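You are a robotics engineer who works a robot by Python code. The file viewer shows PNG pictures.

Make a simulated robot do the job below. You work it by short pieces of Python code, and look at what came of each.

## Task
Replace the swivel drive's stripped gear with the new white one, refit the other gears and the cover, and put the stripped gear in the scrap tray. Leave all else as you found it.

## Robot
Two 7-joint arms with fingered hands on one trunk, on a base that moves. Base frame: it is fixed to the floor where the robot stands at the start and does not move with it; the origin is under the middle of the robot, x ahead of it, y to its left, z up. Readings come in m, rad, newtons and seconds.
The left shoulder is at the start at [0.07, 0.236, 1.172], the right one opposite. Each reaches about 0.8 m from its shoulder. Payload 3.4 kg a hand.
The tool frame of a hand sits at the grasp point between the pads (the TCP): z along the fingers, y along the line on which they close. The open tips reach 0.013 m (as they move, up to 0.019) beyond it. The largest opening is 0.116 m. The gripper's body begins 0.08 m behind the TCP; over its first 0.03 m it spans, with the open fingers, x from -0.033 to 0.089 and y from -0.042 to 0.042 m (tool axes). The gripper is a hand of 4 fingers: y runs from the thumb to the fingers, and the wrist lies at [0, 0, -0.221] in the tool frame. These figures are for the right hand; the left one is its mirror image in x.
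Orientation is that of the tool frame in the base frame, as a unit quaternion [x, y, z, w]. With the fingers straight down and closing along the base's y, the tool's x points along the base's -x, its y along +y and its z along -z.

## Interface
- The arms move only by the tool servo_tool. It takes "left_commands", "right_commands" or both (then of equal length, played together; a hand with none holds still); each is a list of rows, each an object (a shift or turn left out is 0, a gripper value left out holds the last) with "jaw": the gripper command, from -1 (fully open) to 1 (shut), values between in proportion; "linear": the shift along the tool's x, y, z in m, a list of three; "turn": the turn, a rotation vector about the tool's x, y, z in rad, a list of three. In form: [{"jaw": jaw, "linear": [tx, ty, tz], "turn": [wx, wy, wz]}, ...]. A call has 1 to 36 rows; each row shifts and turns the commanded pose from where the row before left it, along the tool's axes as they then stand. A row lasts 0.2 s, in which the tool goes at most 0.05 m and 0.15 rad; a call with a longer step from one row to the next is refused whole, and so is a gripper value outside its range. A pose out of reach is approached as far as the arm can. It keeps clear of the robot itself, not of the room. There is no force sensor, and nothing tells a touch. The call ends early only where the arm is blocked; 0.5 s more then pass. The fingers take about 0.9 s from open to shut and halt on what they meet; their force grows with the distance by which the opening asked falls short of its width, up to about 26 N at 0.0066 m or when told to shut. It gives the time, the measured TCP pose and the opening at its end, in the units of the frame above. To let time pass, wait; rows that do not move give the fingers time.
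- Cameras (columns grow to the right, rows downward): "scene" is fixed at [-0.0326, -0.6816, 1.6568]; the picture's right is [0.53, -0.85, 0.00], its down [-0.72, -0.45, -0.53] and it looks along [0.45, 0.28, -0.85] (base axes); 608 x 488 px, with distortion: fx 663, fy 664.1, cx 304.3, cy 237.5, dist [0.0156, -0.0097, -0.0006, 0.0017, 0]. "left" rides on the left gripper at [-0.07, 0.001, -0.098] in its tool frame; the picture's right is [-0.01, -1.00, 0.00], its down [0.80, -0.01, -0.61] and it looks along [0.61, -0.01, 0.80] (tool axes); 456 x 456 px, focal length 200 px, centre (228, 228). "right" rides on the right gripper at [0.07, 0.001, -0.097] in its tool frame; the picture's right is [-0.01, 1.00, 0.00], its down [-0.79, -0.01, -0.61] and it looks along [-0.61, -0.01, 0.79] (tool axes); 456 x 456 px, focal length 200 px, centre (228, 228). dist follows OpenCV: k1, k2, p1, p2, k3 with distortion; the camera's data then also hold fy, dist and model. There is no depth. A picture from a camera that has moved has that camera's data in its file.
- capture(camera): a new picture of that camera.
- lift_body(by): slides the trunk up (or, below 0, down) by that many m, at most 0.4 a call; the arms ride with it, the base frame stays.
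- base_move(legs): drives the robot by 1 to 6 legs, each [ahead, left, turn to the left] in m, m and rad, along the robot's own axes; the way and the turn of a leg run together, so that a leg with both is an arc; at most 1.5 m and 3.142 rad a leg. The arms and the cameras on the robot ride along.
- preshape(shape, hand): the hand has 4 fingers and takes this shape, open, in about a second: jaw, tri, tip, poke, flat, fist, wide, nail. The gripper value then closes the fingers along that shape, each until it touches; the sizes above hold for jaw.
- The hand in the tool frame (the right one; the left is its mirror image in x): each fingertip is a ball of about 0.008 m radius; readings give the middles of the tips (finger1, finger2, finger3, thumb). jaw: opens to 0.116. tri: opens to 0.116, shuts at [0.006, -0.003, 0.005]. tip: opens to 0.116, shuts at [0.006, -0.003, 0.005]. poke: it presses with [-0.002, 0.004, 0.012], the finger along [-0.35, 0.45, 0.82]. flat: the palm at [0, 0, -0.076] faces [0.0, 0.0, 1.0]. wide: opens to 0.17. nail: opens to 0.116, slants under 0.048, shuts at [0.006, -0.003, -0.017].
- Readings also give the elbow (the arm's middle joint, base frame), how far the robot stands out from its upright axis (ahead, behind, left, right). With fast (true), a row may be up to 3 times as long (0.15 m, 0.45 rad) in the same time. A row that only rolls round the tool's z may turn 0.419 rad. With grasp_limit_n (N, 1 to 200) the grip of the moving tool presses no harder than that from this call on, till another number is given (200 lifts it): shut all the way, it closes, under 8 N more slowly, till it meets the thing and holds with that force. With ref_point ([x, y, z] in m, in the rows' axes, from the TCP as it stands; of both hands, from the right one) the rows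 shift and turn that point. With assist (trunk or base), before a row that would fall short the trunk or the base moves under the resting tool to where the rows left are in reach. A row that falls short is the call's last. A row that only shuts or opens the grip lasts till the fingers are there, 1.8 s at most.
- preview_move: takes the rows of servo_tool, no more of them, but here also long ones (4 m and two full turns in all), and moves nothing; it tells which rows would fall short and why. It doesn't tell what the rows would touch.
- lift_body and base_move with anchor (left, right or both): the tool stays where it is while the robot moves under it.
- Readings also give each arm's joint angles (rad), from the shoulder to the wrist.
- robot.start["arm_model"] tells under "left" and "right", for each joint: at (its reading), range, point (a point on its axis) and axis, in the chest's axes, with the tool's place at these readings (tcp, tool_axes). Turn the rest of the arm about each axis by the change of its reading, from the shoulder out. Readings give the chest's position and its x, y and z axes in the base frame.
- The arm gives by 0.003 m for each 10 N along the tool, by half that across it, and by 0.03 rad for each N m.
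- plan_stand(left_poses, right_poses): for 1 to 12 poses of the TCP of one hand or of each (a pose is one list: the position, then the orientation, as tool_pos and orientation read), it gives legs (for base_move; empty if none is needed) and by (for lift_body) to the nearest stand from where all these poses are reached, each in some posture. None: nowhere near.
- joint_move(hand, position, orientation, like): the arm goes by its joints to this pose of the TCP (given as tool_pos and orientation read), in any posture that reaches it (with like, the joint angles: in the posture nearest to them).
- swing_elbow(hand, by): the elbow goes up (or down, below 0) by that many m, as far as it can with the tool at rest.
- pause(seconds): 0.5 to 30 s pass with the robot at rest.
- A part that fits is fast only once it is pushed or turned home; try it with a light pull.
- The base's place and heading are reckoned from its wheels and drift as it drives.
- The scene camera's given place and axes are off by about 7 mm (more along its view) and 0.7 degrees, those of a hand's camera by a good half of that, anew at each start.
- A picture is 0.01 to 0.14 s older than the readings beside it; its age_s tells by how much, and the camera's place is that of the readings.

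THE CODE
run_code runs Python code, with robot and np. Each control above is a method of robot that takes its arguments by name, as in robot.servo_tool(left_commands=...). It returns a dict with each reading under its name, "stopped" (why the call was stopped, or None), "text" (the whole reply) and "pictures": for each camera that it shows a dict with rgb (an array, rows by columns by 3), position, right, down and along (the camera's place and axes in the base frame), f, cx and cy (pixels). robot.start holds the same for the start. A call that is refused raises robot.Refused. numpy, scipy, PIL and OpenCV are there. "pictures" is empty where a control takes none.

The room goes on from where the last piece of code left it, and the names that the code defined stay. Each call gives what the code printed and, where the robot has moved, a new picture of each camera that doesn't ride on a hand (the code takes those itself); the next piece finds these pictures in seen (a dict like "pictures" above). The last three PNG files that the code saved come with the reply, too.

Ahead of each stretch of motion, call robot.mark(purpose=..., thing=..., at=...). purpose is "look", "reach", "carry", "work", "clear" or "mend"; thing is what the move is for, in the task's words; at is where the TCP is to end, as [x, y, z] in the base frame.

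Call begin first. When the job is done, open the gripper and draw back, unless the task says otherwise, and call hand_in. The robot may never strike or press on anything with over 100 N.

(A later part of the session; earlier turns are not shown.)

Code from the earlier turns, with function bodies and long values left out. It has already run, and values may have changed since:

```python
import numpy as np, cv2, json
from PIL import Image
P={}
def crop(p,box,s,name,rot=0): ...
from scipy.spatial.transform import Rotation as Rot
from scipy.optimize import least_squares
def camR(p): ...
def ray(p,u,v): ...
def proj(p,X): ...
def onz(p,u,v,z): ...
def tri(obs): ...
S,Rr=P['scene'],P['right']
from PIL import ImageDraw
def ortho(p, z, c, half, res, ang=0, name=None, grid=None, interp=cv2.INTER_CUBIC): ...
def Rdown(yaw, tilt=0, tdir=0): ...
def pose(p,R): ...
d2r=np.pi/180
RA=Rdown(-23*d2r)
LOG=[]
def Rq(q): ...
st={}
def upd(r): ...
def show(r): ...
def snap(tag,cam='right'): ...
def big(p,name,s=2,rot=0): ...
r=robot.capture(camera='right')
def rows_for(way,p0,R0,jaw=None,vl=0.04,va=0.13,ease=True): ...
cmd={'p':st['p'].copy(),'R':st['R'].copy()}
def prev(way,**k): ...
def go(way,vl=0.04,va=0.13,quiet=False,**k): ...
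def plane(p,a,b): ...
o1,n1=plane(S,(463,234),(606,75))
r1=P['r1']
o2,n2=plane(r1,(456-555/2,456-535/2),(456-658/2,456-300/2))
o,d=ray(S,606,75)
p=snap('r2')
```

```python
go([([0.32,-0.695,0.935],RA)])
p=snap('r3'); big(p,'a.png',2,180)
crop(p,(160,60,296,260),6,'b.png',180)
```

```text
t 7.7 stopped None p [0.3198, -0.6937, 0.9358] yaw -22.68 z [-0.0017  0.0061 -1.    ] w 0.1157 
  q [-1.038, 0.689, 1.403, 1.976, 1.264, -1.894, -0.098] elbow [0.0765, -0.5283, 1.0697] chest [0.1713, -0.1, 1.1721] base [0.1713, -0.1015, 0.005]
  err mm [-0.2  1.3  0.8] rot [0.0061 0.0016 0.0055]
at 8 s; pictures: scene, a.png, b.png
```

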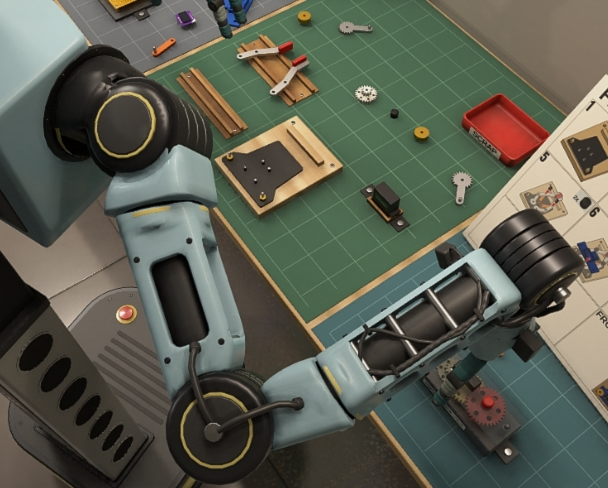

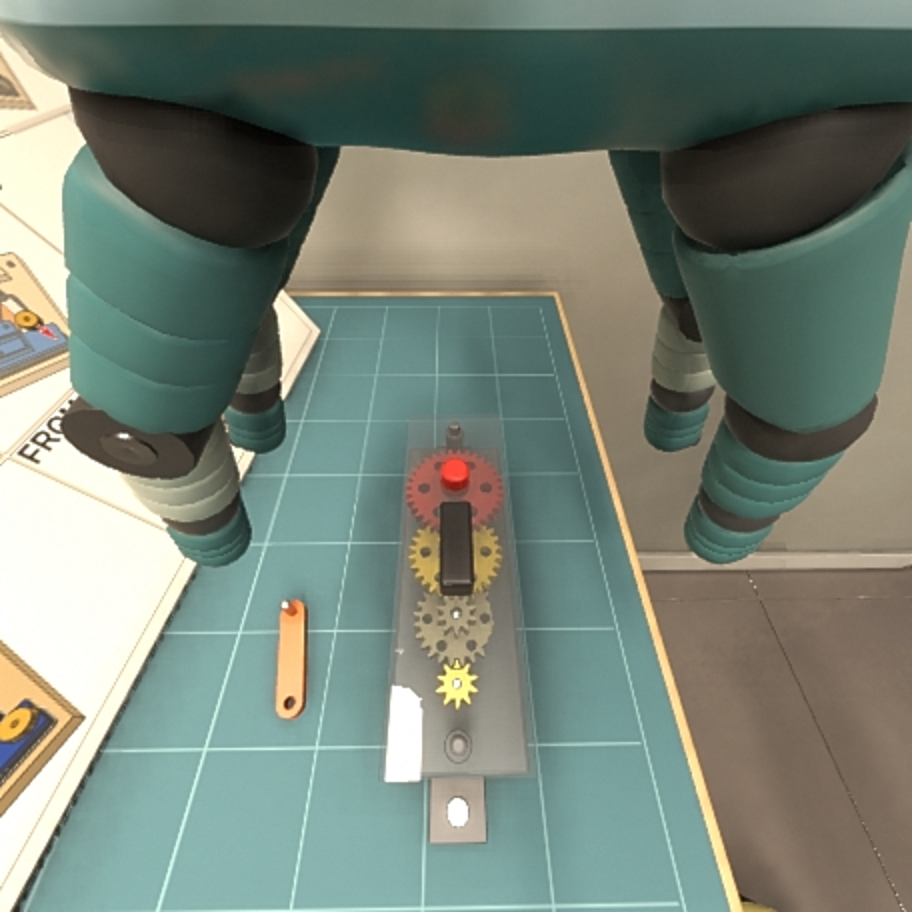

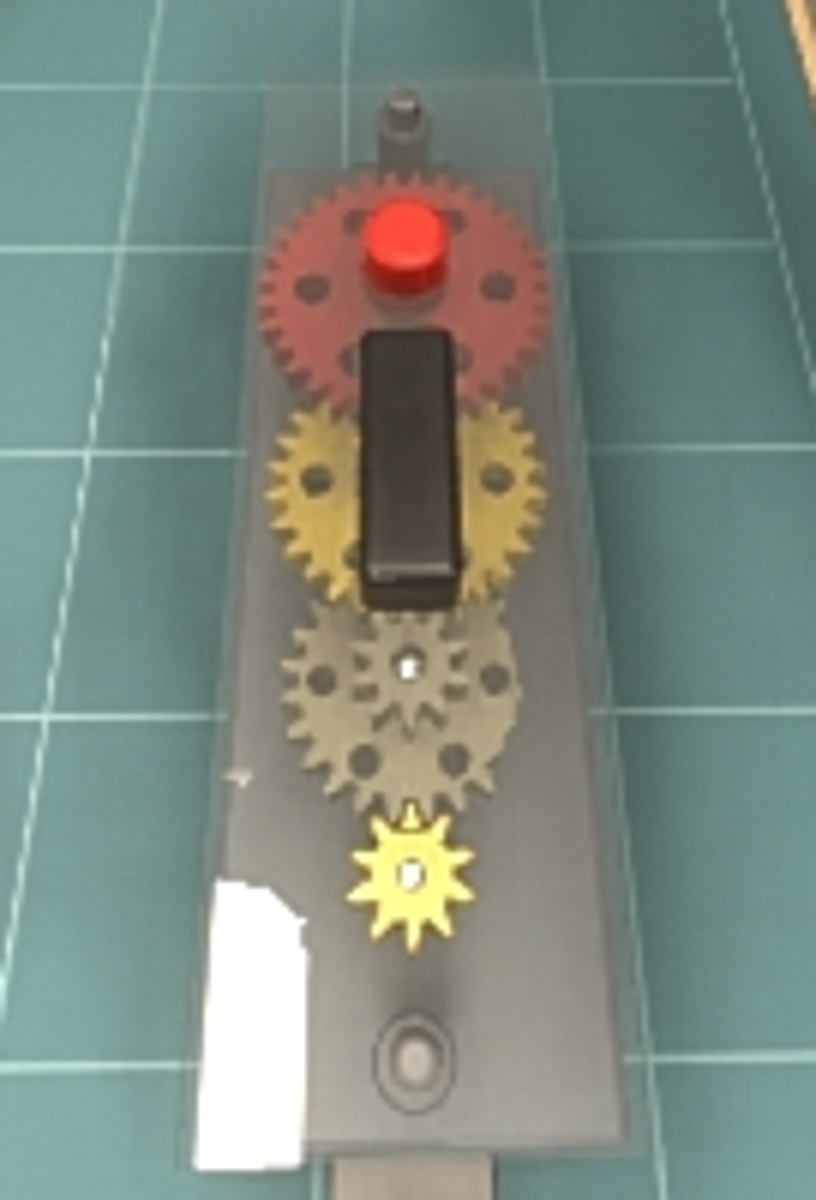

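```python
for t in ['r1','r2','r3']:
    p=P[t]; print(t,(p['position']-p['tp'])@p['tR'], (p['tR'].T@camR(p)).T.round(4).tolist())
ims=[ortho(P[t],0.805,(0.36,-0.68),(0.3,0.2),0.0006,-23*d2r,None,0.05) for t in ['r1','r2','r3']]
for n,i in zip('abc',ims): i.save(n+'.png')
```

```text
r1 [ 0.0704  0.001  -0.0976] [[-0.0088, 0.9999, -0.0009], [-0.794, -0.0075, -0.6078], [-0.6078, -0.0047, 0.794]]
r2 [ 0.0707 -0.0017 -0.0972] [[-0.0105, 0.9999, 0.0004], [-0.796, -0.0081, -0.6052], [-0.6052, -0.0068, 0.7961]]
r3 [ 0.0708 -0.0002 -0.097 ] [[-0.0107, 0.9999, -0.0], [-0.7947, -0.0085, -0.607], [-0.6071, -0.0066, 0.7946]]
at 8 s; pictures: a.png, b.png, c.png
```

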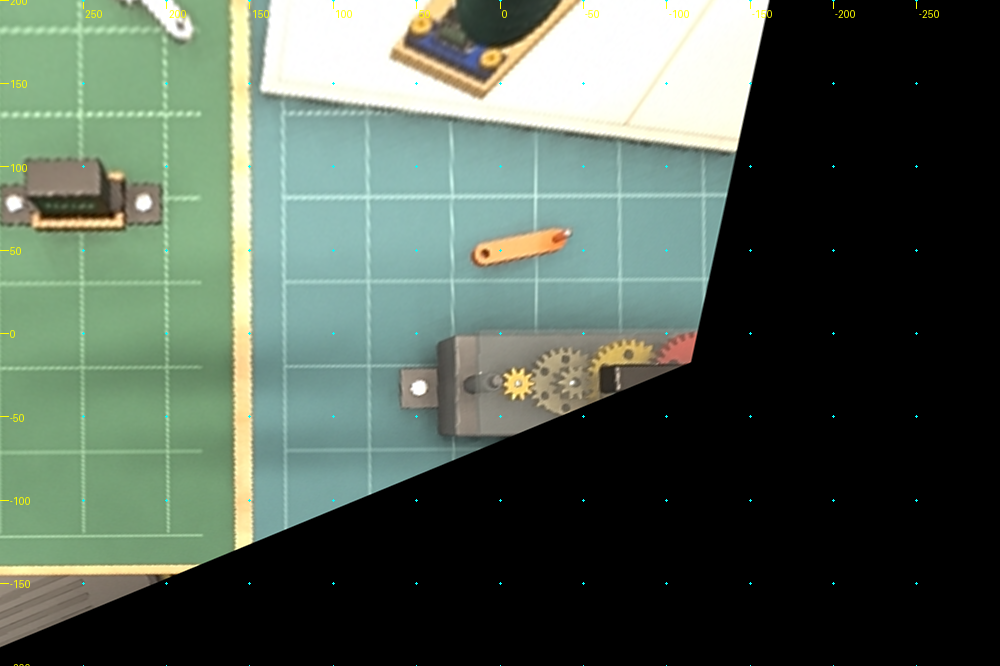

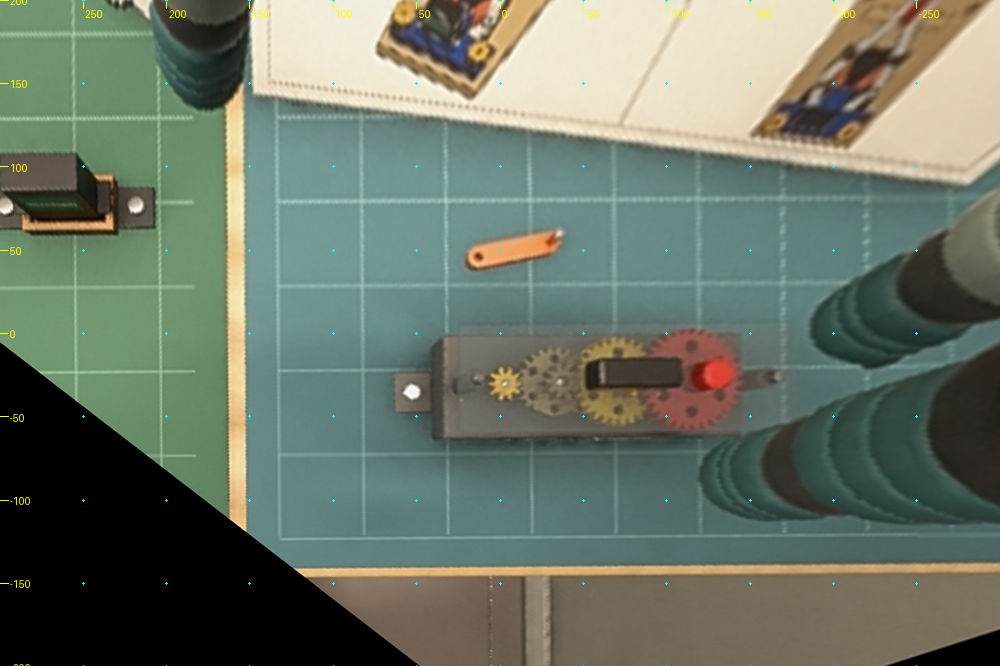

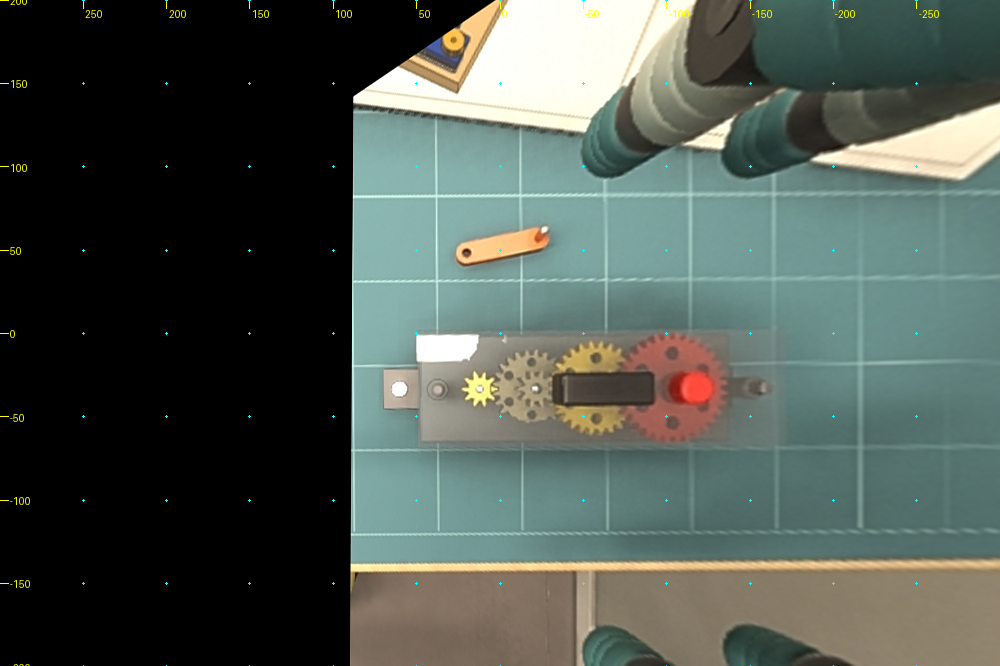

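```python
for i in range(3):
    q=robot.capture(camera='right')['pictures']['right']; print(q['position'],q['along'],q['right'],q['age_s'], np.abs(q['rgb'].astype(float)-P['r3']['rgb']).mean())
print(P['r3']['position'],P['r3']['along'])
from scipy import ndimage as ndi
def samp(p,X,gray=None):
    q=proj(p,X)-.5
    g=gray if gray is not None else p['rgb'].astype('f4').mean(2)
    return ndi.map_coordinates(g,[q[:,1],q[:,0]],order=1,mode='constant',cval=np.nan)
# mat frame: origin at first grid crossing; a = depth, b = left
def matX(M,ab,h=0):
    ab=np.atleast_2d(ab); c,s=np.cos(M[3]),np.sin(M[3])
    return np.c_[M[0]+c*ab[:,0]-s*ab[:,1],M[1]+s*ab[:,0]+c*ab[:,1],np.full(len(ab),M[2])+h]
def linepts(p,M,pitch,win,ni=(0,6),nj=(0,10),b0=0,mask=None):
    """measure grid lines; returns (axis,value,u,v)"""
    out=[];g=p['rgb'].astype('f4').mean(2); rgb=p['rgb'].astype('f4')
    gr=rgb[...,1]-rgb[...,0]
    offs=np.arange(-win,win+1e-9,0.0002)
    segs=[]
    for i in range(*ni):
        for j in range(*nj):
            for fr in (0.3,0.7):
                segs.append((0,i*pitch,b0-(j+fr)*pitch)); segs.append((1,(i+fr)*pitch,b0-j*pitch))
    al=np.linspace(-0.008,0.008,11)
    for ax,a,b in segs:
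        O,A=np.meshgrid(offs,al)
        ab=np.c_[a+O.ravel(),b+A.ravel()] if ax==0 else np.c_[a+A.ravel(),b+O.ravel()]
        X=matX(M,ab)
        if ((X-p['position'])@p['along']).min()<0.03: continue
        v=samp(p,X,g).reshape(O.shape)
        if np.isnan(v).any(): continue
        c=samp(p,X,gr)
        if c.min()<6: continue
        pr=v.mean(0); base=np.linspace(pr[:4].mean(),pr[-4:].mean(),len(pr)); d=pr-base
        k=d.argmax()
        if d[k]<8 or abs(base[0]-base[-1])>0.6*d[k] or d.min()<-0.5*d[k] or k<5 or k>len(d)-6: continue
        if v[:,k].std()>0.6*d[k]: continue
        w=np.clip(d-0.35*d[k],0,None); o=(w*offs).sum()/w.sum()
        if np.sqrt((w*(offs-o)**2).sum()/w.sum())>0.0016: continue
        uv=proj(p,matX(M,[a+o,b] if ax==0 else [a,b+o]))[0]
        out.append((ax,a if ax==0 else b,uv[0],uv[1]))
    return np.array(out)
def rays(p,uv):
    x=(uv[:,0]-p['cx'])/p['f'];y=(uv[:,1]-p['cy'])/p.get('fy',p['f'])
    if 'dist' in p:
        xy=cv2.undistortPoints(np.stack([x,y],1)[:,None,:],np.eye(3),np.array(p['dist']))[:,0];x,y=xy.T
    return np.stack([x,y,np.ones_like(x)],1)
def lineres(pos,Rc,p,M,L,scale=1):
    d=rays(p,L[:,2:4]); c,s=np.cos(M[3]),np.sin(M[3]); ea=np.array([c,s,0]);eb=np.array([-s,c,0])
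    ax=L[:,0:1]; X0=np.array(M[:3])+scale*L[:,1:2]*np.where(ax==0,ea,eb); dirn=np.where(ax==0,eb,ea)
    n=np.cross(X0-pos,dirn)@Rc
    return (n*d).sum(1)/np.linalg.norm(n[:,:2],axis=1)*p['f']
def withpose(p,pos,Rc):
    q=dict(p);q['position']=pos;q['right'],q['down'],q['along']=Rc.T;return q
def orth(R):
    u,s,v=np.linalg.svd(R);return u@v
def pnp(p,M,wins=(0.008,0.005,0.004),**k):
    q=withpose(p,np.array(p['position']),orth(camR(p)))
    for w in wins:
        L=linepts(q,M,0.05,w,**k); p0,R0=q['position'],camR(q)
        f=lambda x: lineres(p0+x[:3],Rot.from_rotvec(x[3:]).as_matrix()@R0,q,M,L)
        s=least_squares(f,np.zeros(6),loss='soft_l1',f_scale=0.2,x_scale=[1e-3]*3+[5e-3]*3)
        q=withpose(q,p0+s.x[:3],Rot.from_rotvec(s.x[3:]).as_matrix()@R0)
    q['L']=L; q['res']=np.median(np.abs(s.fun)); return q
ang=-23*d2r; n_=np.array([np.cos(ang),np.sin(ang)]); t_=np.array([-n_[1],n_[0]])
o_=np.array([0.36,-0.68])-0.121*n_+0.134*t_
M0=np.array([o_[0],o_[1],0.805,ang])
G={}
for t in ['r1','r2','r3']:
    G[t]=pnp(P[t],M0); g=G[t]
    print(t,len(g['L']),g['res'],(g['position']-P[t]['position'])*1000,Rot.from_matrix(camR(g)@orth(camR(P[t])).T).as_rotvec())
```

```text
[ 0.3471 -0.6289  1.0332] [-0.2415 -0.5527 -0.7976] [ 0.9184 -0.3955 -0.0039] 0.072 1.932496858007592
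[ 0.3471 -0.6289  1.0332] [-0.2415 -0.5527 -0.7976] [ 0.9184 -0.3955 -0.0039] 0.072 11.636484302862419
[ 0.3471 -0.6289  1.0332] [-0.2415 -0.5527 -0.7976] [ 0.9184 -0.3955 -0.0039] 0.072 13.963671514312097
[ 0.3471 -0.6289  1.0332] [-0.2415 -0.5527 -0.7976]
r1 59 0.020753245613053615 [ 3.3974  5.8021 -3.9595] [-0.0034  0.0057 -0.008 ]
r2 102 0.02734552716724677 [ 3.2751  1.1292 -3.32  ] [-0.0009  0.0031 -0.007 ]
r3 104 0.07931123870493664 [-2.3348 -2.7137 -3.1408] [ 0.0005  0.002  -0.0066]
at 8 s; pictures: none, as the robot has not moved
```

```python
Rn=np.array([[-0.0100,0.9999,0.0],[-0.7949,-0.0080,-0.6067],[-0.6067,-0.0060,0.7949]]).T; Rn=orth(Rn); tn=np.array([0.070,0.001,-0.097])
def tool_from_nom(p):
    R=orth(camR(p))@Rn.T; return np.array(p['position'])-R@tn,R
def handeye(tags,src):
    def f(x):
        res=[]
        tc=tn+x[:3]; Rc=Rot.from_rotvec(x[3:6]).as_matrix()@Rn
        Rw=Rot.from_rotvec([0,0,x[9]]).as_matrix()
        for t in tags:
            g=G[t]
            gp=Rw@(g['position']-M0[:3])+M0[:3]+x[6:9]; gR=Rw@camR(g)
            tp,tR=tool_from_nom(P[t]) if src=='cam' else (P[t]['tp'],P[t]['tR'])
            res+=list((tp+tR@tc-gp)/0.0007)+list(Rot.from_matrix(tR@Rc@gR.T).as_rotvec()/0.0015)
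        return np.r_[res,x[:3]/0.004,x[3:6]/0.007]
    s=least_squares(f,np.zeros(10),x_scale=1e-3)
    print(src,'dt',s.x[:3]*1e3,'dr',s.x[3:6],'dM',s.x[6:9]*1e3,s.x[9]); print((s.fun[:-6].reshape(-1,6)*[.7,.7,.7,1.5,1.5,1.5]).round(2))
    return s.x
x1=handeye(['r1','r2','r3'],'cam'); x2=handeye(['r1','r2','r3'],'read')
for t in ['r1','r2','r3']: print(tool_from_nom(P[t])[0],P[t]['tp'])
crop(P['r3'],(70,160,160,260),10,'a.png',180); crop(P['r3'],(310,160,400,260),10,'b.png',180)
```

```text
cam dt [-4.8991  3.0473 -0.0824] dr [ 0.0028  0.002  -0.0033] dM [ 1.6523 -3.7681  3.5426] 0.010622379583680126
[[-0.07  0.2   0.51  0.59 -3.68  0.77]
 [-0.23 -0.51 -0.15  1.22  0.33 -0.24]
 [ 0.3   0.31 -0.35  2.48 -0.19 -0.7 ]]
read dt [-5.0218  1.6457 -0.0466] dr [0.0027 0.002  0.0023] dM [ 2.434  -4.2059  3.2458] 0.004879883746963643
[[-0.38 -0.29  0.2  -0.16 -2.21 -0.37]
 [ 0.71  0.04 -0.05 -0.14 -1.12  0.36]
 [-0.33  0.24 -0.15  2.83 -0.51  0.11]]
[ 0.4437 -0.5094  1.0634] [ 0.444  -0.5095  1.0627]
[ 0.3719 -0.6087  1.0101] [ 0.3747 -0.6081  1.0101]
[ 0.319  -0.6925  0.9359] [ 0.3198 -0.6937  0.9358]
at 8 s; pictures: a.png, b.png
```

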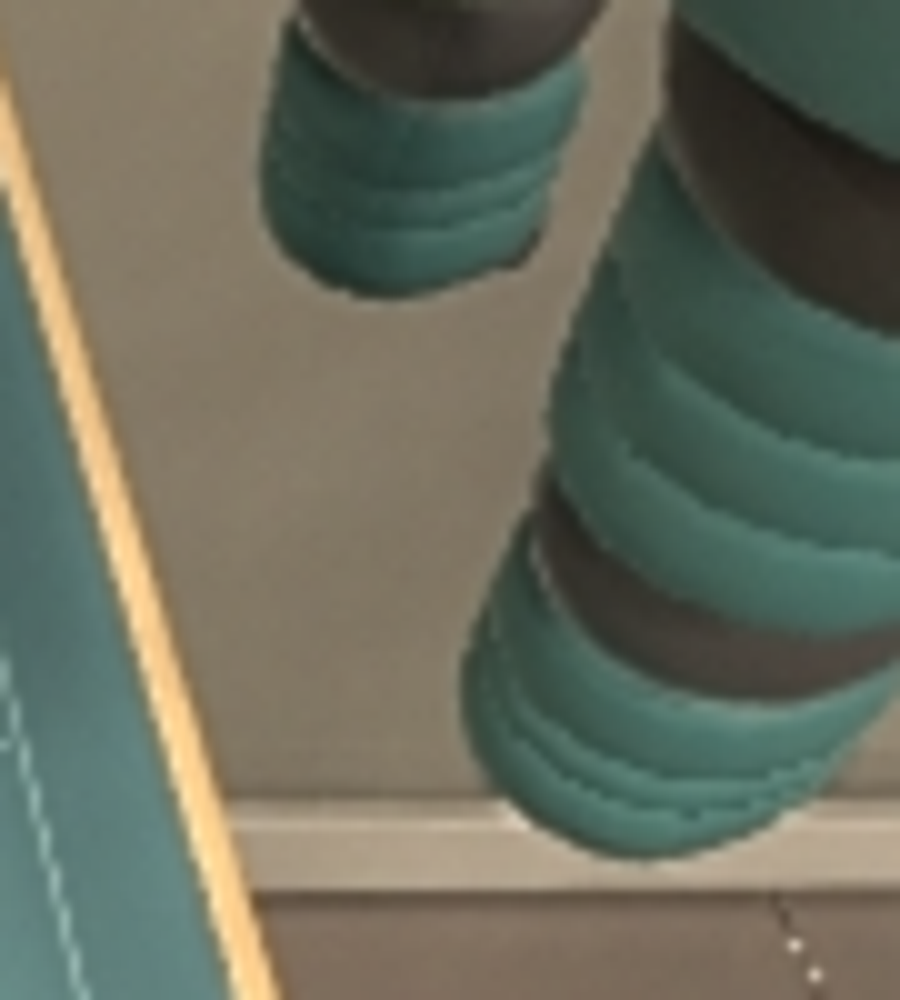

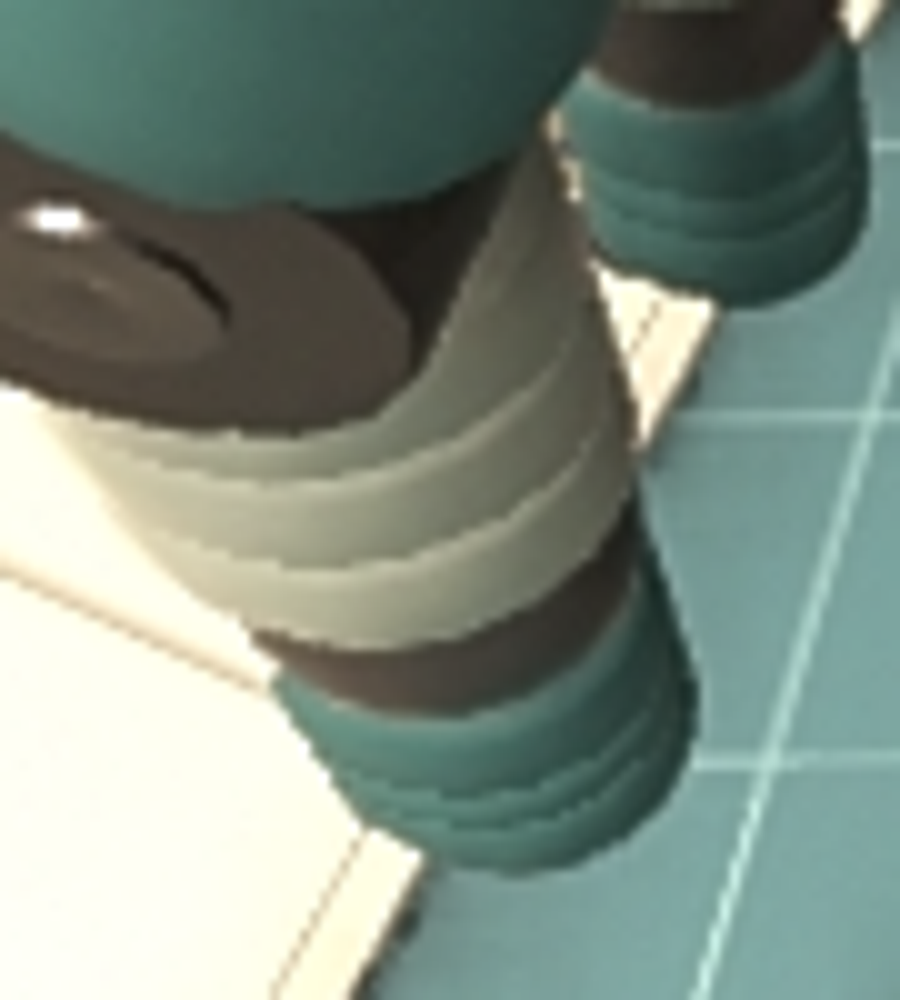

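```python
sil={(0.019,-0.066,0.005):[(160-X/10,260-Y/10) for X,Y in [(460,680),(475,750),(530,815),(580,845),(640,858),(700,850)]],
(-0.019,-0.066,0.005):[(160-X/10,260-Y/10) for X,Y in [(260,180),(268,230),(310,275),(380,298),(430,292)]],
(0.019,0.066,0.005):[(400-X/10,260-Y/10) for X,Y in [(697,700),(690,760),(650,820),(590,860),(520,877),(460,868)]],
(-0.019,0.066,0.005):[(400-X/10,260-Y/10) for X,Y in [(868,190),(860,240),(820,285),(760,307),(720,305)]]}
def silres(tc,Rc,rad):
    res=[]
    for c,uv in sil.items():
        d=rays(P['r3'],np.array(uv))@Rc.T; d/=np.linalg.norm(d,axis=1)[:,None]
        res+=list(np.linalg.norm(np.cross(np.array(c)-tc,d),axis=1)-rad)
    return np.array(res)
for dr in [x2[3:6],x1[3:6],np.zeros(3)]:
    Rc=Rot.from_rotvec(dr).as_matrix()@Rn
    s=least_squares(lambda x:silres(tn+x[:3],Rc,x[3])*1e3,[0,0,0,0.008],x_scale=1e-3); print(s.x*1e3,s.fun.std())
    s=least_squares(lambda x:silres(tn+x[:3],Rc,0.008)*1e3,[0,0,0],x_scale=1e-3); print('  r=8',s.x*1e3,s.fun.std())
```

```text
[-3.8173  3.4432  4.1903  7.3573] 0.2221715516545763
  r=8 [-3.7611  3.3949  5.3652] 0.2860256498099952
[-3.7681  3.0755  4.1698  7.3549] 0.19284611544385452
  r=8 [-3.7122  3.067   5.3506] 0.26405524695660487
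[-3.5992  2.9178  4.3485  7.3786] 0.19094649812668285
  r=8 [-3.5488  2.8791  5.486 ] 0.2574751795357224
at 8 s; pictures: none, as the robot has not moved
```

```python
tc=tn+np.array([-0.004,0.003,0.004]); Rc=Rot.from_rotvec([0.0028,0.002,-0.002]).as_matrix()@Rn
RM0=Rot.from_rotvec([0,0,M0[3]]).as_matrix()
MI=np.zeros(4)
def tomat(g): return withpose(g,RM0.T@(g['position']-M0[:3]),RM0.T@camR(g))
V={t:tomat(G[t]) for t in G}
Sg=pnp(S,np.array([0.303,-0.484,0.805,ang])+np.r_[0.02*n_-0.024*t_,0,0],wins=(0.012,0.007,0.006))
Ms=np.array([0.303,-0.484,0.805,ang])+np.r_[0.02*n_-0.024*t_,0,0]
print(len(Sg['L']),Sg['res'],Sg['position']-S['position'])
V['s0']=withpose(Sg,RM0.T@(Sg['position']-Ms[:3]),RM0.T@camR(Sg))
def toolmat(v):
    R=camR(v)@Rc.T; return v['position']-R@tc,R
for t in ['r1','r2','r3']:
    p,R=toolmat(V[t]); print(t,p,R[:,2],np.arctan2(R[1,1],R[0,1])/d2r, 'origin', P[t]['tp']-Rot.from_rotvec([0,0,ang+0.007]).as_matrix()@p)
ims=[ortho(V[t],0.055,(0.088,-0.17),(0.11,0.04),0.0002,0,None,0.01) for t in ['r1','r2','r3','s0']]
W=Image.new('RGB',(1100,1600))
for i,im in enumerate(ims): W.paste(im,(0,400*i))
W.save('a.png')
```

```text
90 0.030025271533935236 [0.0087 0.0009 0.0112]
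r1 [0.1297 0.0573 0.2582] [-0.0048  0.0004 -1.    ] 112.37771321639278 origin [ 0.3022 -0.5126  0.8045]
r2 [ 0.1013 -0.0619  0.2059] [-0.0013 -0.0022 -1.    ] 52.44954731412865 origin [ 0.305  -0.512   0.8042]
r3 [ 0.0835 -0.1612  0.1319] [-0.0032  0.0022 -1.    ] -0.21798807458935035 origin [ 0.3046 -0.5128  0.8039]
at 8 s; pictures: a.png
```

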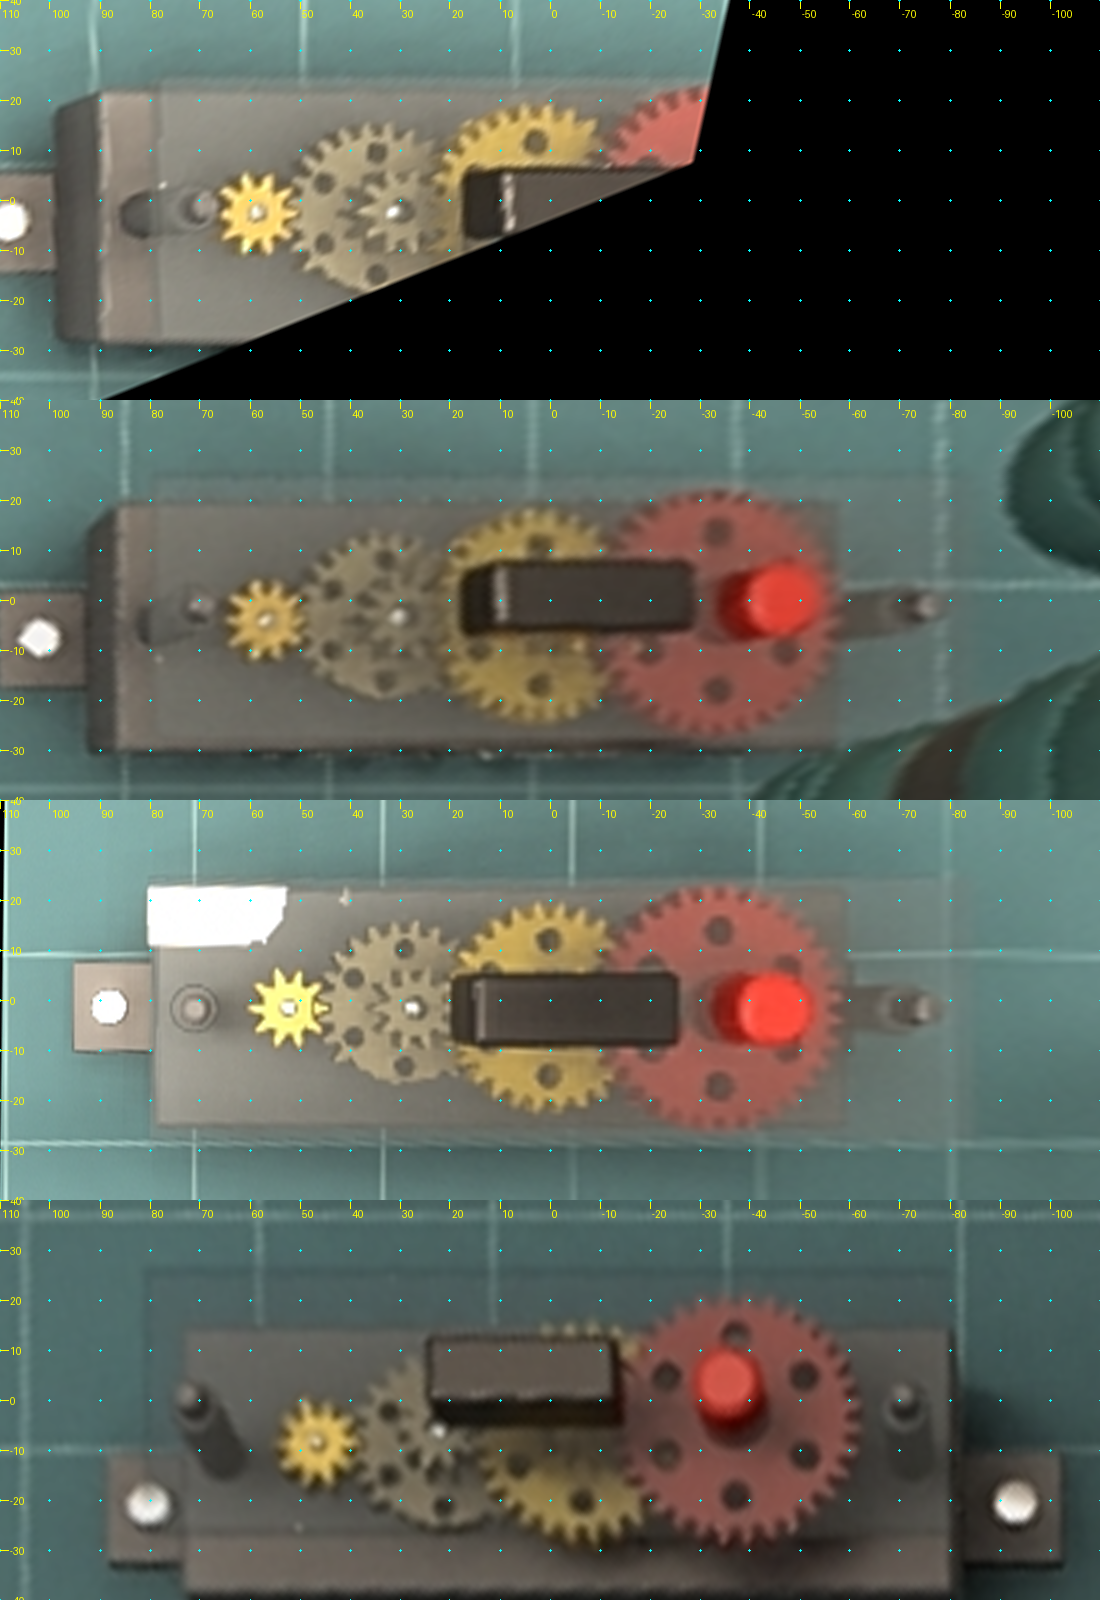

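```python
def opix(v,z,c,half,res,u,w):
    X=[c[0]+half[1]-w*res,c[1]+half[0]-u*res,z]; return (v,*proj(v,X)[0])
F={'motor':dict(r1=(257,212),r2=(266,220),r3=(289,208),s0=(317,242)),
'greypin':dict(r1=(393,212),r2=(398,216),r3=(412,207),s0=(438,231)),
'postL':dict(r2=(201,207),r3=(193,209),s0=(189,194),r1=(200,208)),
'postR':dict(r2=(925,206),r3=(922,208),s0=(901,195)),
'knob':dict(r2=(783,198),r3=(773,209),s0=(725,181)),
'redF':dict(r2=(718,131),r3=(719,130),s0=(735,133)),'redN':dict(r2=(718,289),r3=(719,286),s0=(735,296)),
'yelN':dict(r2=(540,284),r3=(549,275),s0=(582,301)),'yelF':dict(r1=(535,142),r2=(541,145),r3=(549,140)),
'greyN':dict(r1=(376,274),r2=(385,280),r3=(404,267),s0=(443,306)),'greyF':dict(r1=(376,152),r2=(385,159),r3=(404,149)),
'hLF':dict(r3=(478,174),s0=(427,137),r2=(497,161)),'hLN':dict(r3=(478,246),s0=(430,202),r2=(497,232)),
'hRF':dict(r3=(679,173),s0=(615,137),r2=(694,161)),'hRN':dict(r3=(679,246),s0=(617,200),r2=(694,232)),
'houseLF':dict(r1=(100,92),r2=(118,106),s0=(185,131)),'houseLN':dict(r1=(100,342),r2=(118,350),r3=(158,326),s0=(185,390)),
'coverLF':dict(r1=(160,78),r2=(153,76),r3=(148,86),s0=(143,68))}
D={}
for k,o in F.items():
    X,e=tri([opix(V[t],0.055,(0.088,-0.17),(0.11,0.04),0.0002,*uv) for t,uv in o.items()]); D[k]=X
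    print(k,(X*1e3).round(1),np.abs(e).max())
```

```text
motor [  86.4 -120.    37.8] 0.3
greypin [  86.4 -145.6   43.2] 0.1
postL [ 86.4 -98.5  59.5] 0.7
postR [  86.5 -240.4   60. ] 0.4
knob [  86.5 -206.2   67.5] 0.3
redF [ 102.6 -206.5   51.2] 0.3
redN [  70.4 -206.6   50.9] 0.1
yelN [  72.1 -174.8   43.8] 0.1
yelF [ 100.8 -174.2   44.8] 0.3
greyN [  73.4 -145.5   37.4] 0.3
greyF [  99.4 -145.5   37.3] 0.1
hLF [  92.5 -148.7   73.8] 0.3
hLN [  79.7 -149.1   73.3] 0.3
hRF [  92.7 -185.3   73.1] 0.2
hRN [  79.9 -185.4   73.1] 0.5
houseLF [113.3 -90.7  27.9] 0.2
houseLN [ 59.  -90.7  28.6] 0.5
coverLF [111.3 -89.6  60.4] 1.9
at 8 s; pictures: none, as the robot has not moved
```

```python
robot.mark(purpose='reach',thing='swivel drive cover',at=[0.32,-0.70,0.875])
r=upd(robot.preshape(shape='tri',hand='right')); show(r); print(r['right_fingertips'])
p=snap('r4'); big(p,'a.png',2,180)
```

```text
t 8.6 stopped None p [0.3197, -0.6937, 0.9358] yaw -22.59 z [-0.0006  0.0044 -1.    ] w 0.1157 
  q [-1.04, 0.689, 1.403, 1.976, 1.262, -1.892, -0.098] elbow [0.0746, -0.531, 1.0686] chest [0.1713, -0.1001, 1.1721] base [0.1713, -0.1015, 0.005]
[[0.0186, 0.0659, 0.0041], [-0.0185, 0.0655, 0.0059], [-0.0192, -0.0661, 0.005], [0.0189, -0.0667, 0.0044]]
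at 9 s; pictures: scene, a.png
```

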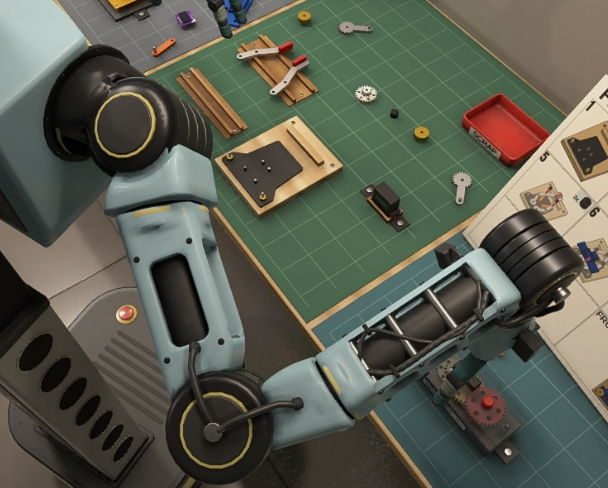

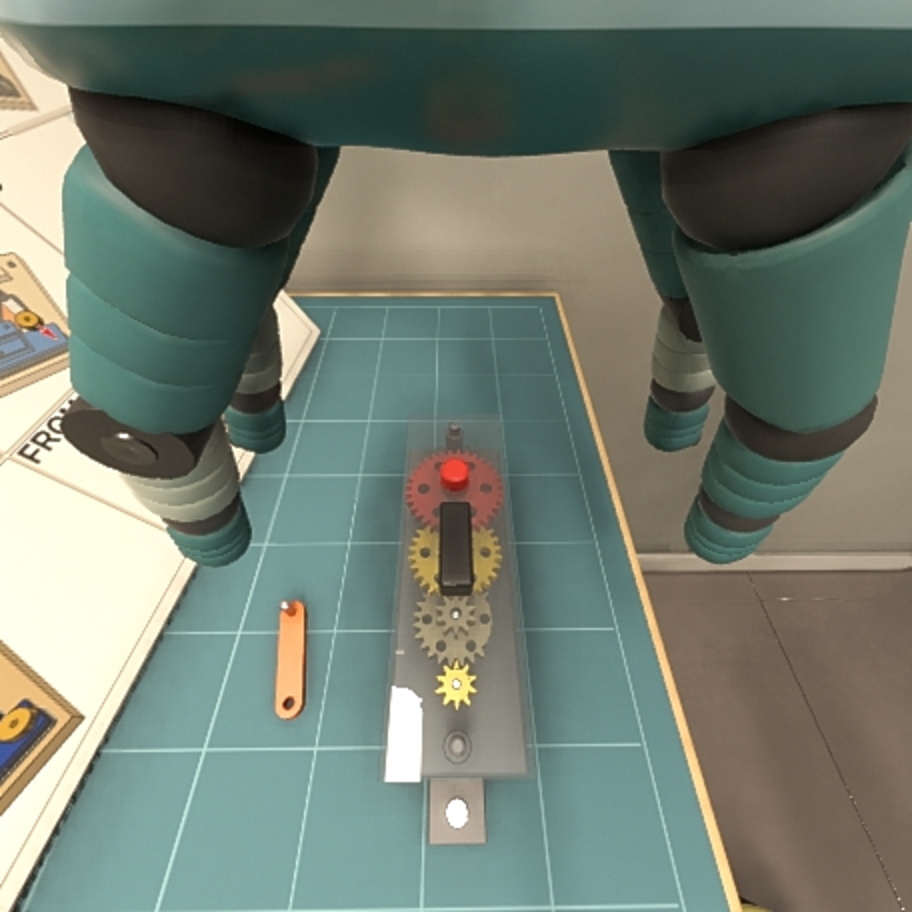

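```python
Rbm=Rot.from_rotvec([0,0,ang+0.007]).as_matrix(); obm=np.array([0.3046,-0.5128,0.8039])
def m2b(X): return obm+Rbm@np.array(X)
def b2m(X): return Rbm.T@(np.array(X)-obm)
cur={}
def loc(tag,wins=(0.006,0.004,0.003),verbose=True,**k):
    p=snap(tag)
    R=Rbm.T@st['R']; pos=b2m(st['p'])
    q=withpose(p,pos+R@tc,R@Rc)
    v=pnp(q,MI,wins=wins,**k); V[tag]=v
    cur['p'],cur['R']=toolmat(v); v['mp'],v['mR']=cur['p'].copy(),cur['R'].copy(); v['tips']=np.array(st['r']['right_fingertips']); v['cmd']=(cmd['p'].copy(),cmd['R'].copy())
    if verbose: print(tag,'n',len(v['L']),'res %.3f'%v['res'],'tool mm',(cur['p']*1e3).round(2),'z',cur['R'][:,2],'yaw %.2f'%(np.arctan2(cur['R'][1,1],cur['R'][0,1])/d2r),'| vis-read',((cur['p']-pos)*1e3).round(1),'vis-cmd',((cur['p']-b2m(cmd['p']))*1e3).round(1))
    return v
def gom(way,fixrot=True,**k):
    """way in the mat frame (m); moves by the difference to the last seen pose"""
    dp=cmd['p']-m2b(cur['p']); dR=cmd['R']@(Rbm@cur['R']).T
    W=[(m2b(w[0])+dp,None if w[1] is None else dR@Rbm@w[1],*w[2:]) for w in way]
    r=go(W,**k); cur['p']=np.array(way[-1][0],float)
    for w in way:
        if w[1] is not None: cur['R']=w[1]
    return r
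def J(w): return float(np.clip(1-2*w/0.116,-1,1))
R0=Rdown(0)
v=loc('r4')
gom([([0.0863,-0.1671+0.0,0.095],R0,J(0.035),4)])
print(st['r']['right_fingertips'])
v=loc('r5'); big(v,'a.png',2,180)
```

```text
r4 n 108 res 0.061 tool mm [  83.71 -161.32  132.05] z [-0.0055  0.0008 -1.    ] yaw -0.13 | vis-read [ 0.3 -0.1  0.2] vis-cmd [-0.5  1.   1. ]
t 9.9 stopped None p [0.321, -0.6996, 0.8969] yaw -22.59 z [ 0.  0. -1.] w 0.039 
  q [-0.972, 0.654, 1.292, 1.941, 1.166, -1.824, -0.141] elbow [0.0795, -0.5212, 1.0547] chest [0.1725, -0.101, 1.1724] base [0.1713, -0.1015, 0.005]
  err mm [ 0.826   1.7284 -1.0497] rot [0.0029 0.0047 0.005 ]
[[0.0188, 0.0298, 0.0045], [-0.0189, 0.0298, 0.005], [-0.0184, -0.0304, 0.0049], [0.0193, -0.027, 0.0049]]
r5 n 72 res 0.075 tool mm [  87.35 -165.96   93.55] z [ 0.0023 -0.0033 -1.    ] yaw -0.10 | vis-read [0.4 0.2 0.6] vis-cmd [ 0.5  2.1 -0.5]
at 10 s; pictures: scene, a.png
```

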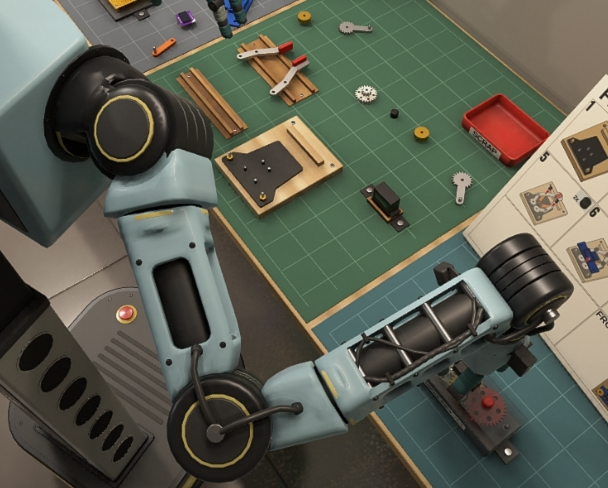

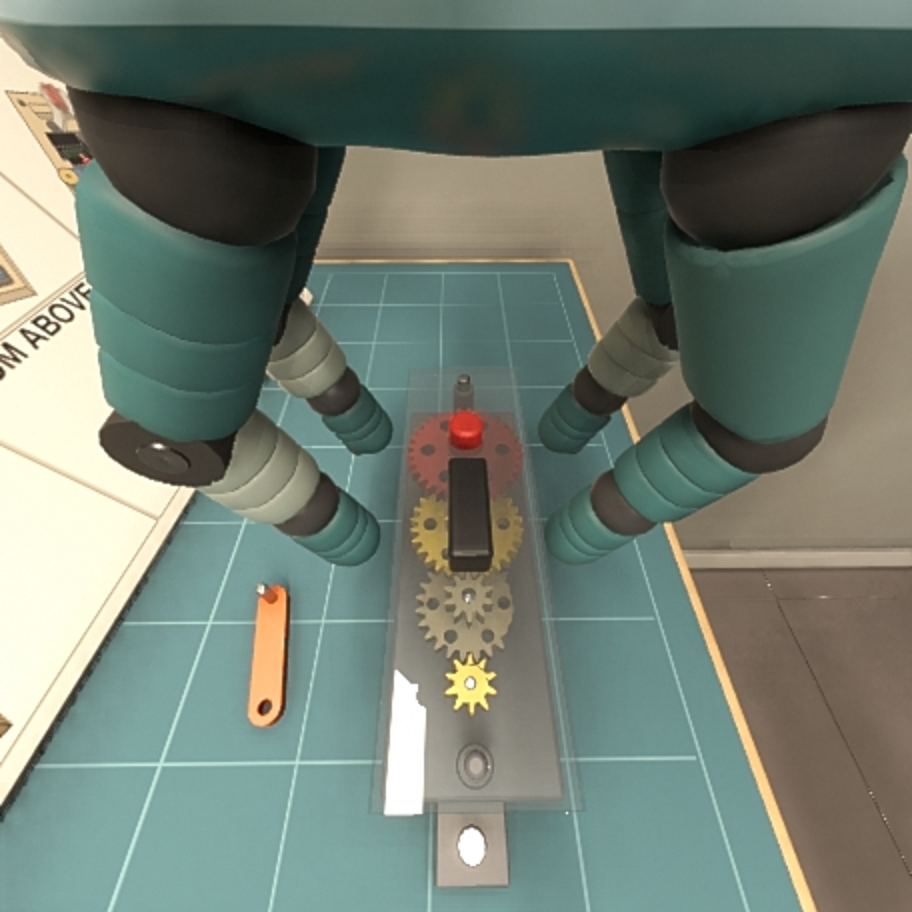

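```python
def overlay(v,box,s,name,balls=(),circles=(),points=(),rot=True,gain=1):
    im=Image.fromarray(np.clip(v['rgb']*float(gain),0,255).astype('u1')).crop(box); im=im.resize((im.width*s,im.height*s),Image.BICUBIC); d=ImageDraw.Draw(im)
    T=lambda X:[tuple(x) for x in (proj(v,X)-box[:2])*s]
    th=np.linspace(0,2*np.pi,73)
    for c,rad in balls:
        w=c-v['position'];L=np.linalg.norm(w);w/=L;e1=np.cross(w,[0,0,1.]);e1/=np.linalg.norm(e1);e2=np.cross(w,e1)
        rr=rad*L/np.sqrt(L*L-rad*rad)
        d.point(T(c+rr*(np.outer(np.cos(th),e1)+np.outer(np.sin(th),e2))),fill=(255,0,255))
    for c,rad in circles:
        d.point(T(np.array(c)+rad*np.c_[np.cos(th),np.sin(th),0*th]),fill=(0,255,255))
    for X in points:
        u,w=T(X)[0]; d.line([u-5,w,u+5,w],fill=(0,0,255)); d.line([u,w-5,u,w+5],fill=(0,0,255))
    if rot: im=im.rotate(180)
    im.save(name); return im
v=V['r5']
overlay(v,(150,100,300,280),7,'a.png',balls=[(v['mp']+v['mR']@t,0.0075) for t in v['tips']],points=[D[k] for k in ['hLF','hLN','hRF','hRN','motor','greypin','knob','greyN','greyF','yelN','yelF','redN','redF']])
```

```text
at 10 s; pictures: a.png
```

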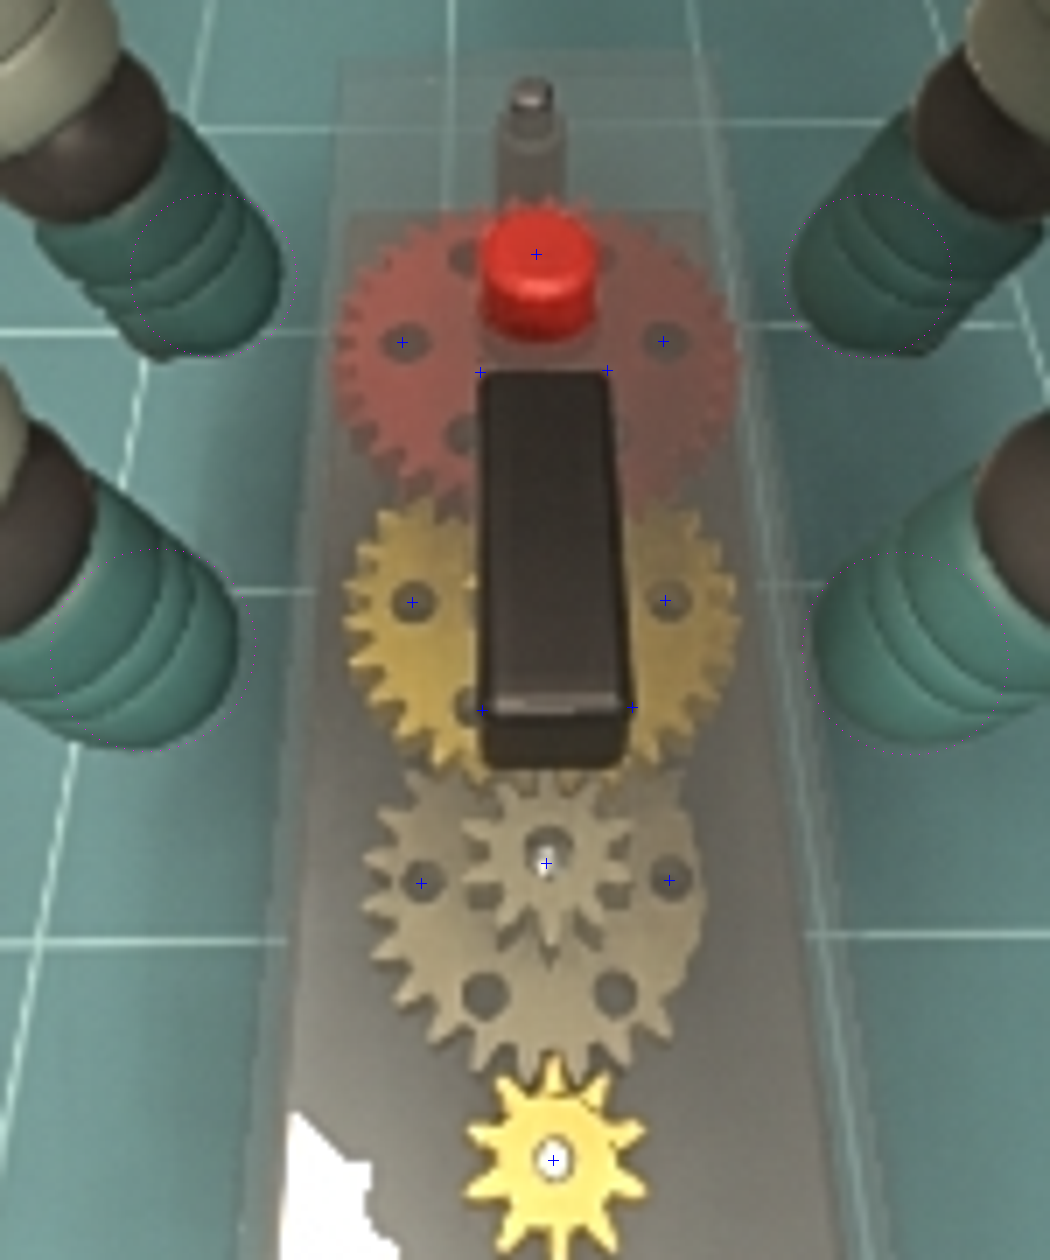

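```python
r=upd(robot.preshape(shape='jaw',hand='right'))
gom([([0.0864,-0.1671,0.082],R0,J(0.040),3),([0.0864,-0.1671,0.0735],R0,J(0.026),2)])
print(st['r']['right_fingertips'])
v=loc('r6')
overlay(v,(150,100,300,280),6,'a.png',balls=[(v['mp']+v['mR']@t,0.0075) for t in v['tips']],points=[D[k] for k in ['hLF','hLN','hRF','hRN','motor','greypin','knob','greyN','greyF','yelN','yelF','redN','redF']])
print([((v['mp']+v['mR']@t)*1e3).round(1) for t in v['tips']])
```

```text
t 12.4 stopped None p [0.3225, -0.7011, 0.8773] yaw -22.59 z [ 0.  0. -1.] w 0.0297 
  q [-0.965, 0.639, 1.241, 1.922, 1.136, -1.775, -0.154] elbow [0.076, -0.5183, 1.0496] chest [0.1726, -0.101, 1.1724] base [0.1713, -0.1015, 0.005]
  err mm [ 3.6376  0.9142 -0.5966] rot [-0.0011  0.0039  0.0033]
[[0.019, 0.0236, 0.0044], [-0.0193, 0.0246, 0.0053], [-0.0183, -0.0247, 0.0045], [0.019, -0.0212, 0.0061]]
r6 n 60 res 0.077 tool mm [  87.34 -167.09   74.07] z [ 0.0008 -0.004  -1.    ] yaw -0.13 | vis-read [-1.5 -0.1  0.7] vis-cmd [1.5 2.1 0.1]
[array([ 111. , -148.2,   69.6]), array([ 111.9, -186.5,   68.9]), array([  62.6, -185.4,   69.6]), array([  66.2, -148.1,   67.9])]
at 12 s; pictures: scene, a.png
```

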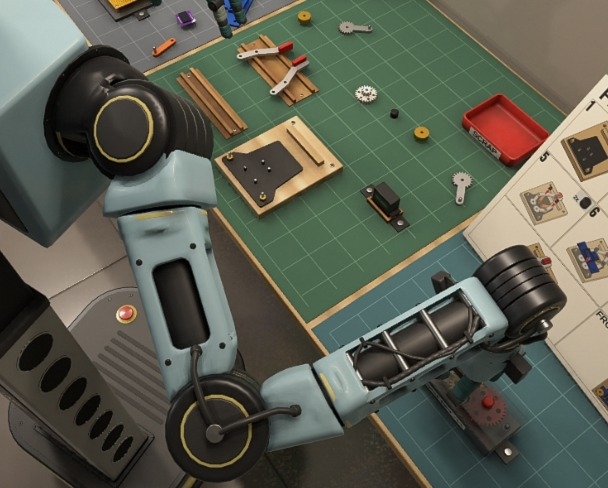

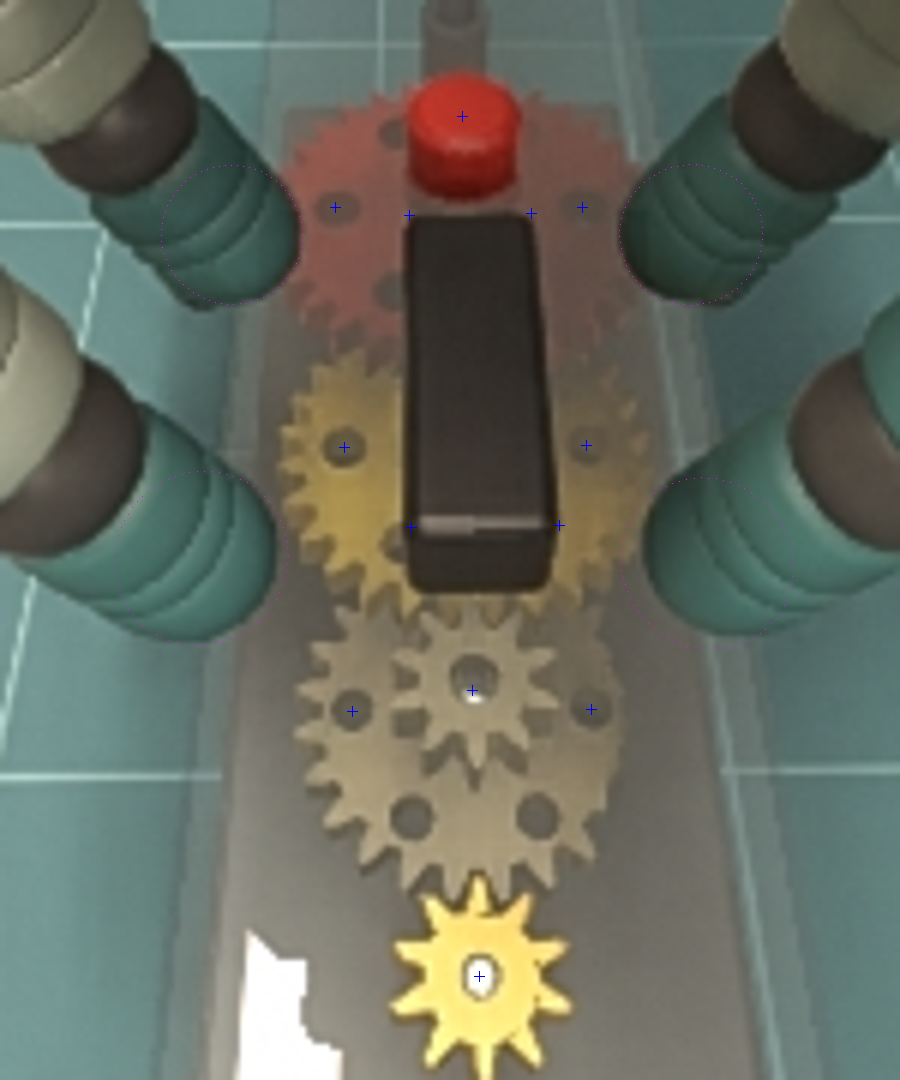

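```python
gom([([0.0863,-0.1671,0.0728],R0,J(0.020),1),([0.0863,-0.1671,0.0728],R0,1.0,1)],grasp_limit_n=12)
print(st['r']['right_fingertips'])
v=loc('r7')
overlay(v,(150,60,300,280),5,'a.png',balls=[(v['mp']+v['mR']@t,0.0075) for t in v['tips']],points=[D[k] for k in ['hLF','hLN','hRF','hRN','motor','greypin','knob','greyN','greyF','yelN','yelF','redN','redF','postL','postR']])
print([((v['mp']+v['mR']@t)*1e3).round(1) for t in v['tips']])
```

```text
t 13.7 stopped None p [0.3206, -0.7005, 0.8764] yaw -22.68 z [ 0.0083  0.0055 -0.9999] w 0.0112 
  q [-0.965, 0.632, 1.243, 1.918, 1.141, -1.773, -0.161] elbow [0.0737, -0.5195, 1.0481] chest [0.1725, -0.1011, 1.1723] base [0.1713, -0.1015, 0.005]
  err mm [ 2.7013  1.1201 -0.2303] rot [ 0.0005 -0.0037 -0.0006]
[[0.0196, 0.0124, 0.0041], [-0.019, 0.0128, 0.0041], [-0.0187, -0.0124, 0.0041], [0.0184, -0.013, 0.0046]]
r7 n 59 res 0.049 tool mm [  86.49 -167.12   73.06] z [ 0.0035  0.0046 -1.    ] yaw -0.13 | vis-read [-0.4  0.   0.6] vis-cmd [1.6 2.1 0.3]
[array([  98.9, -147.5,   69.1]), array([  99.3, -186.1,   68.9]), array([  74.1, -185.8,   68.8]), array([  73.5, -148.7,   68.5])]
at 14 s; pictures: scene, a.png
```

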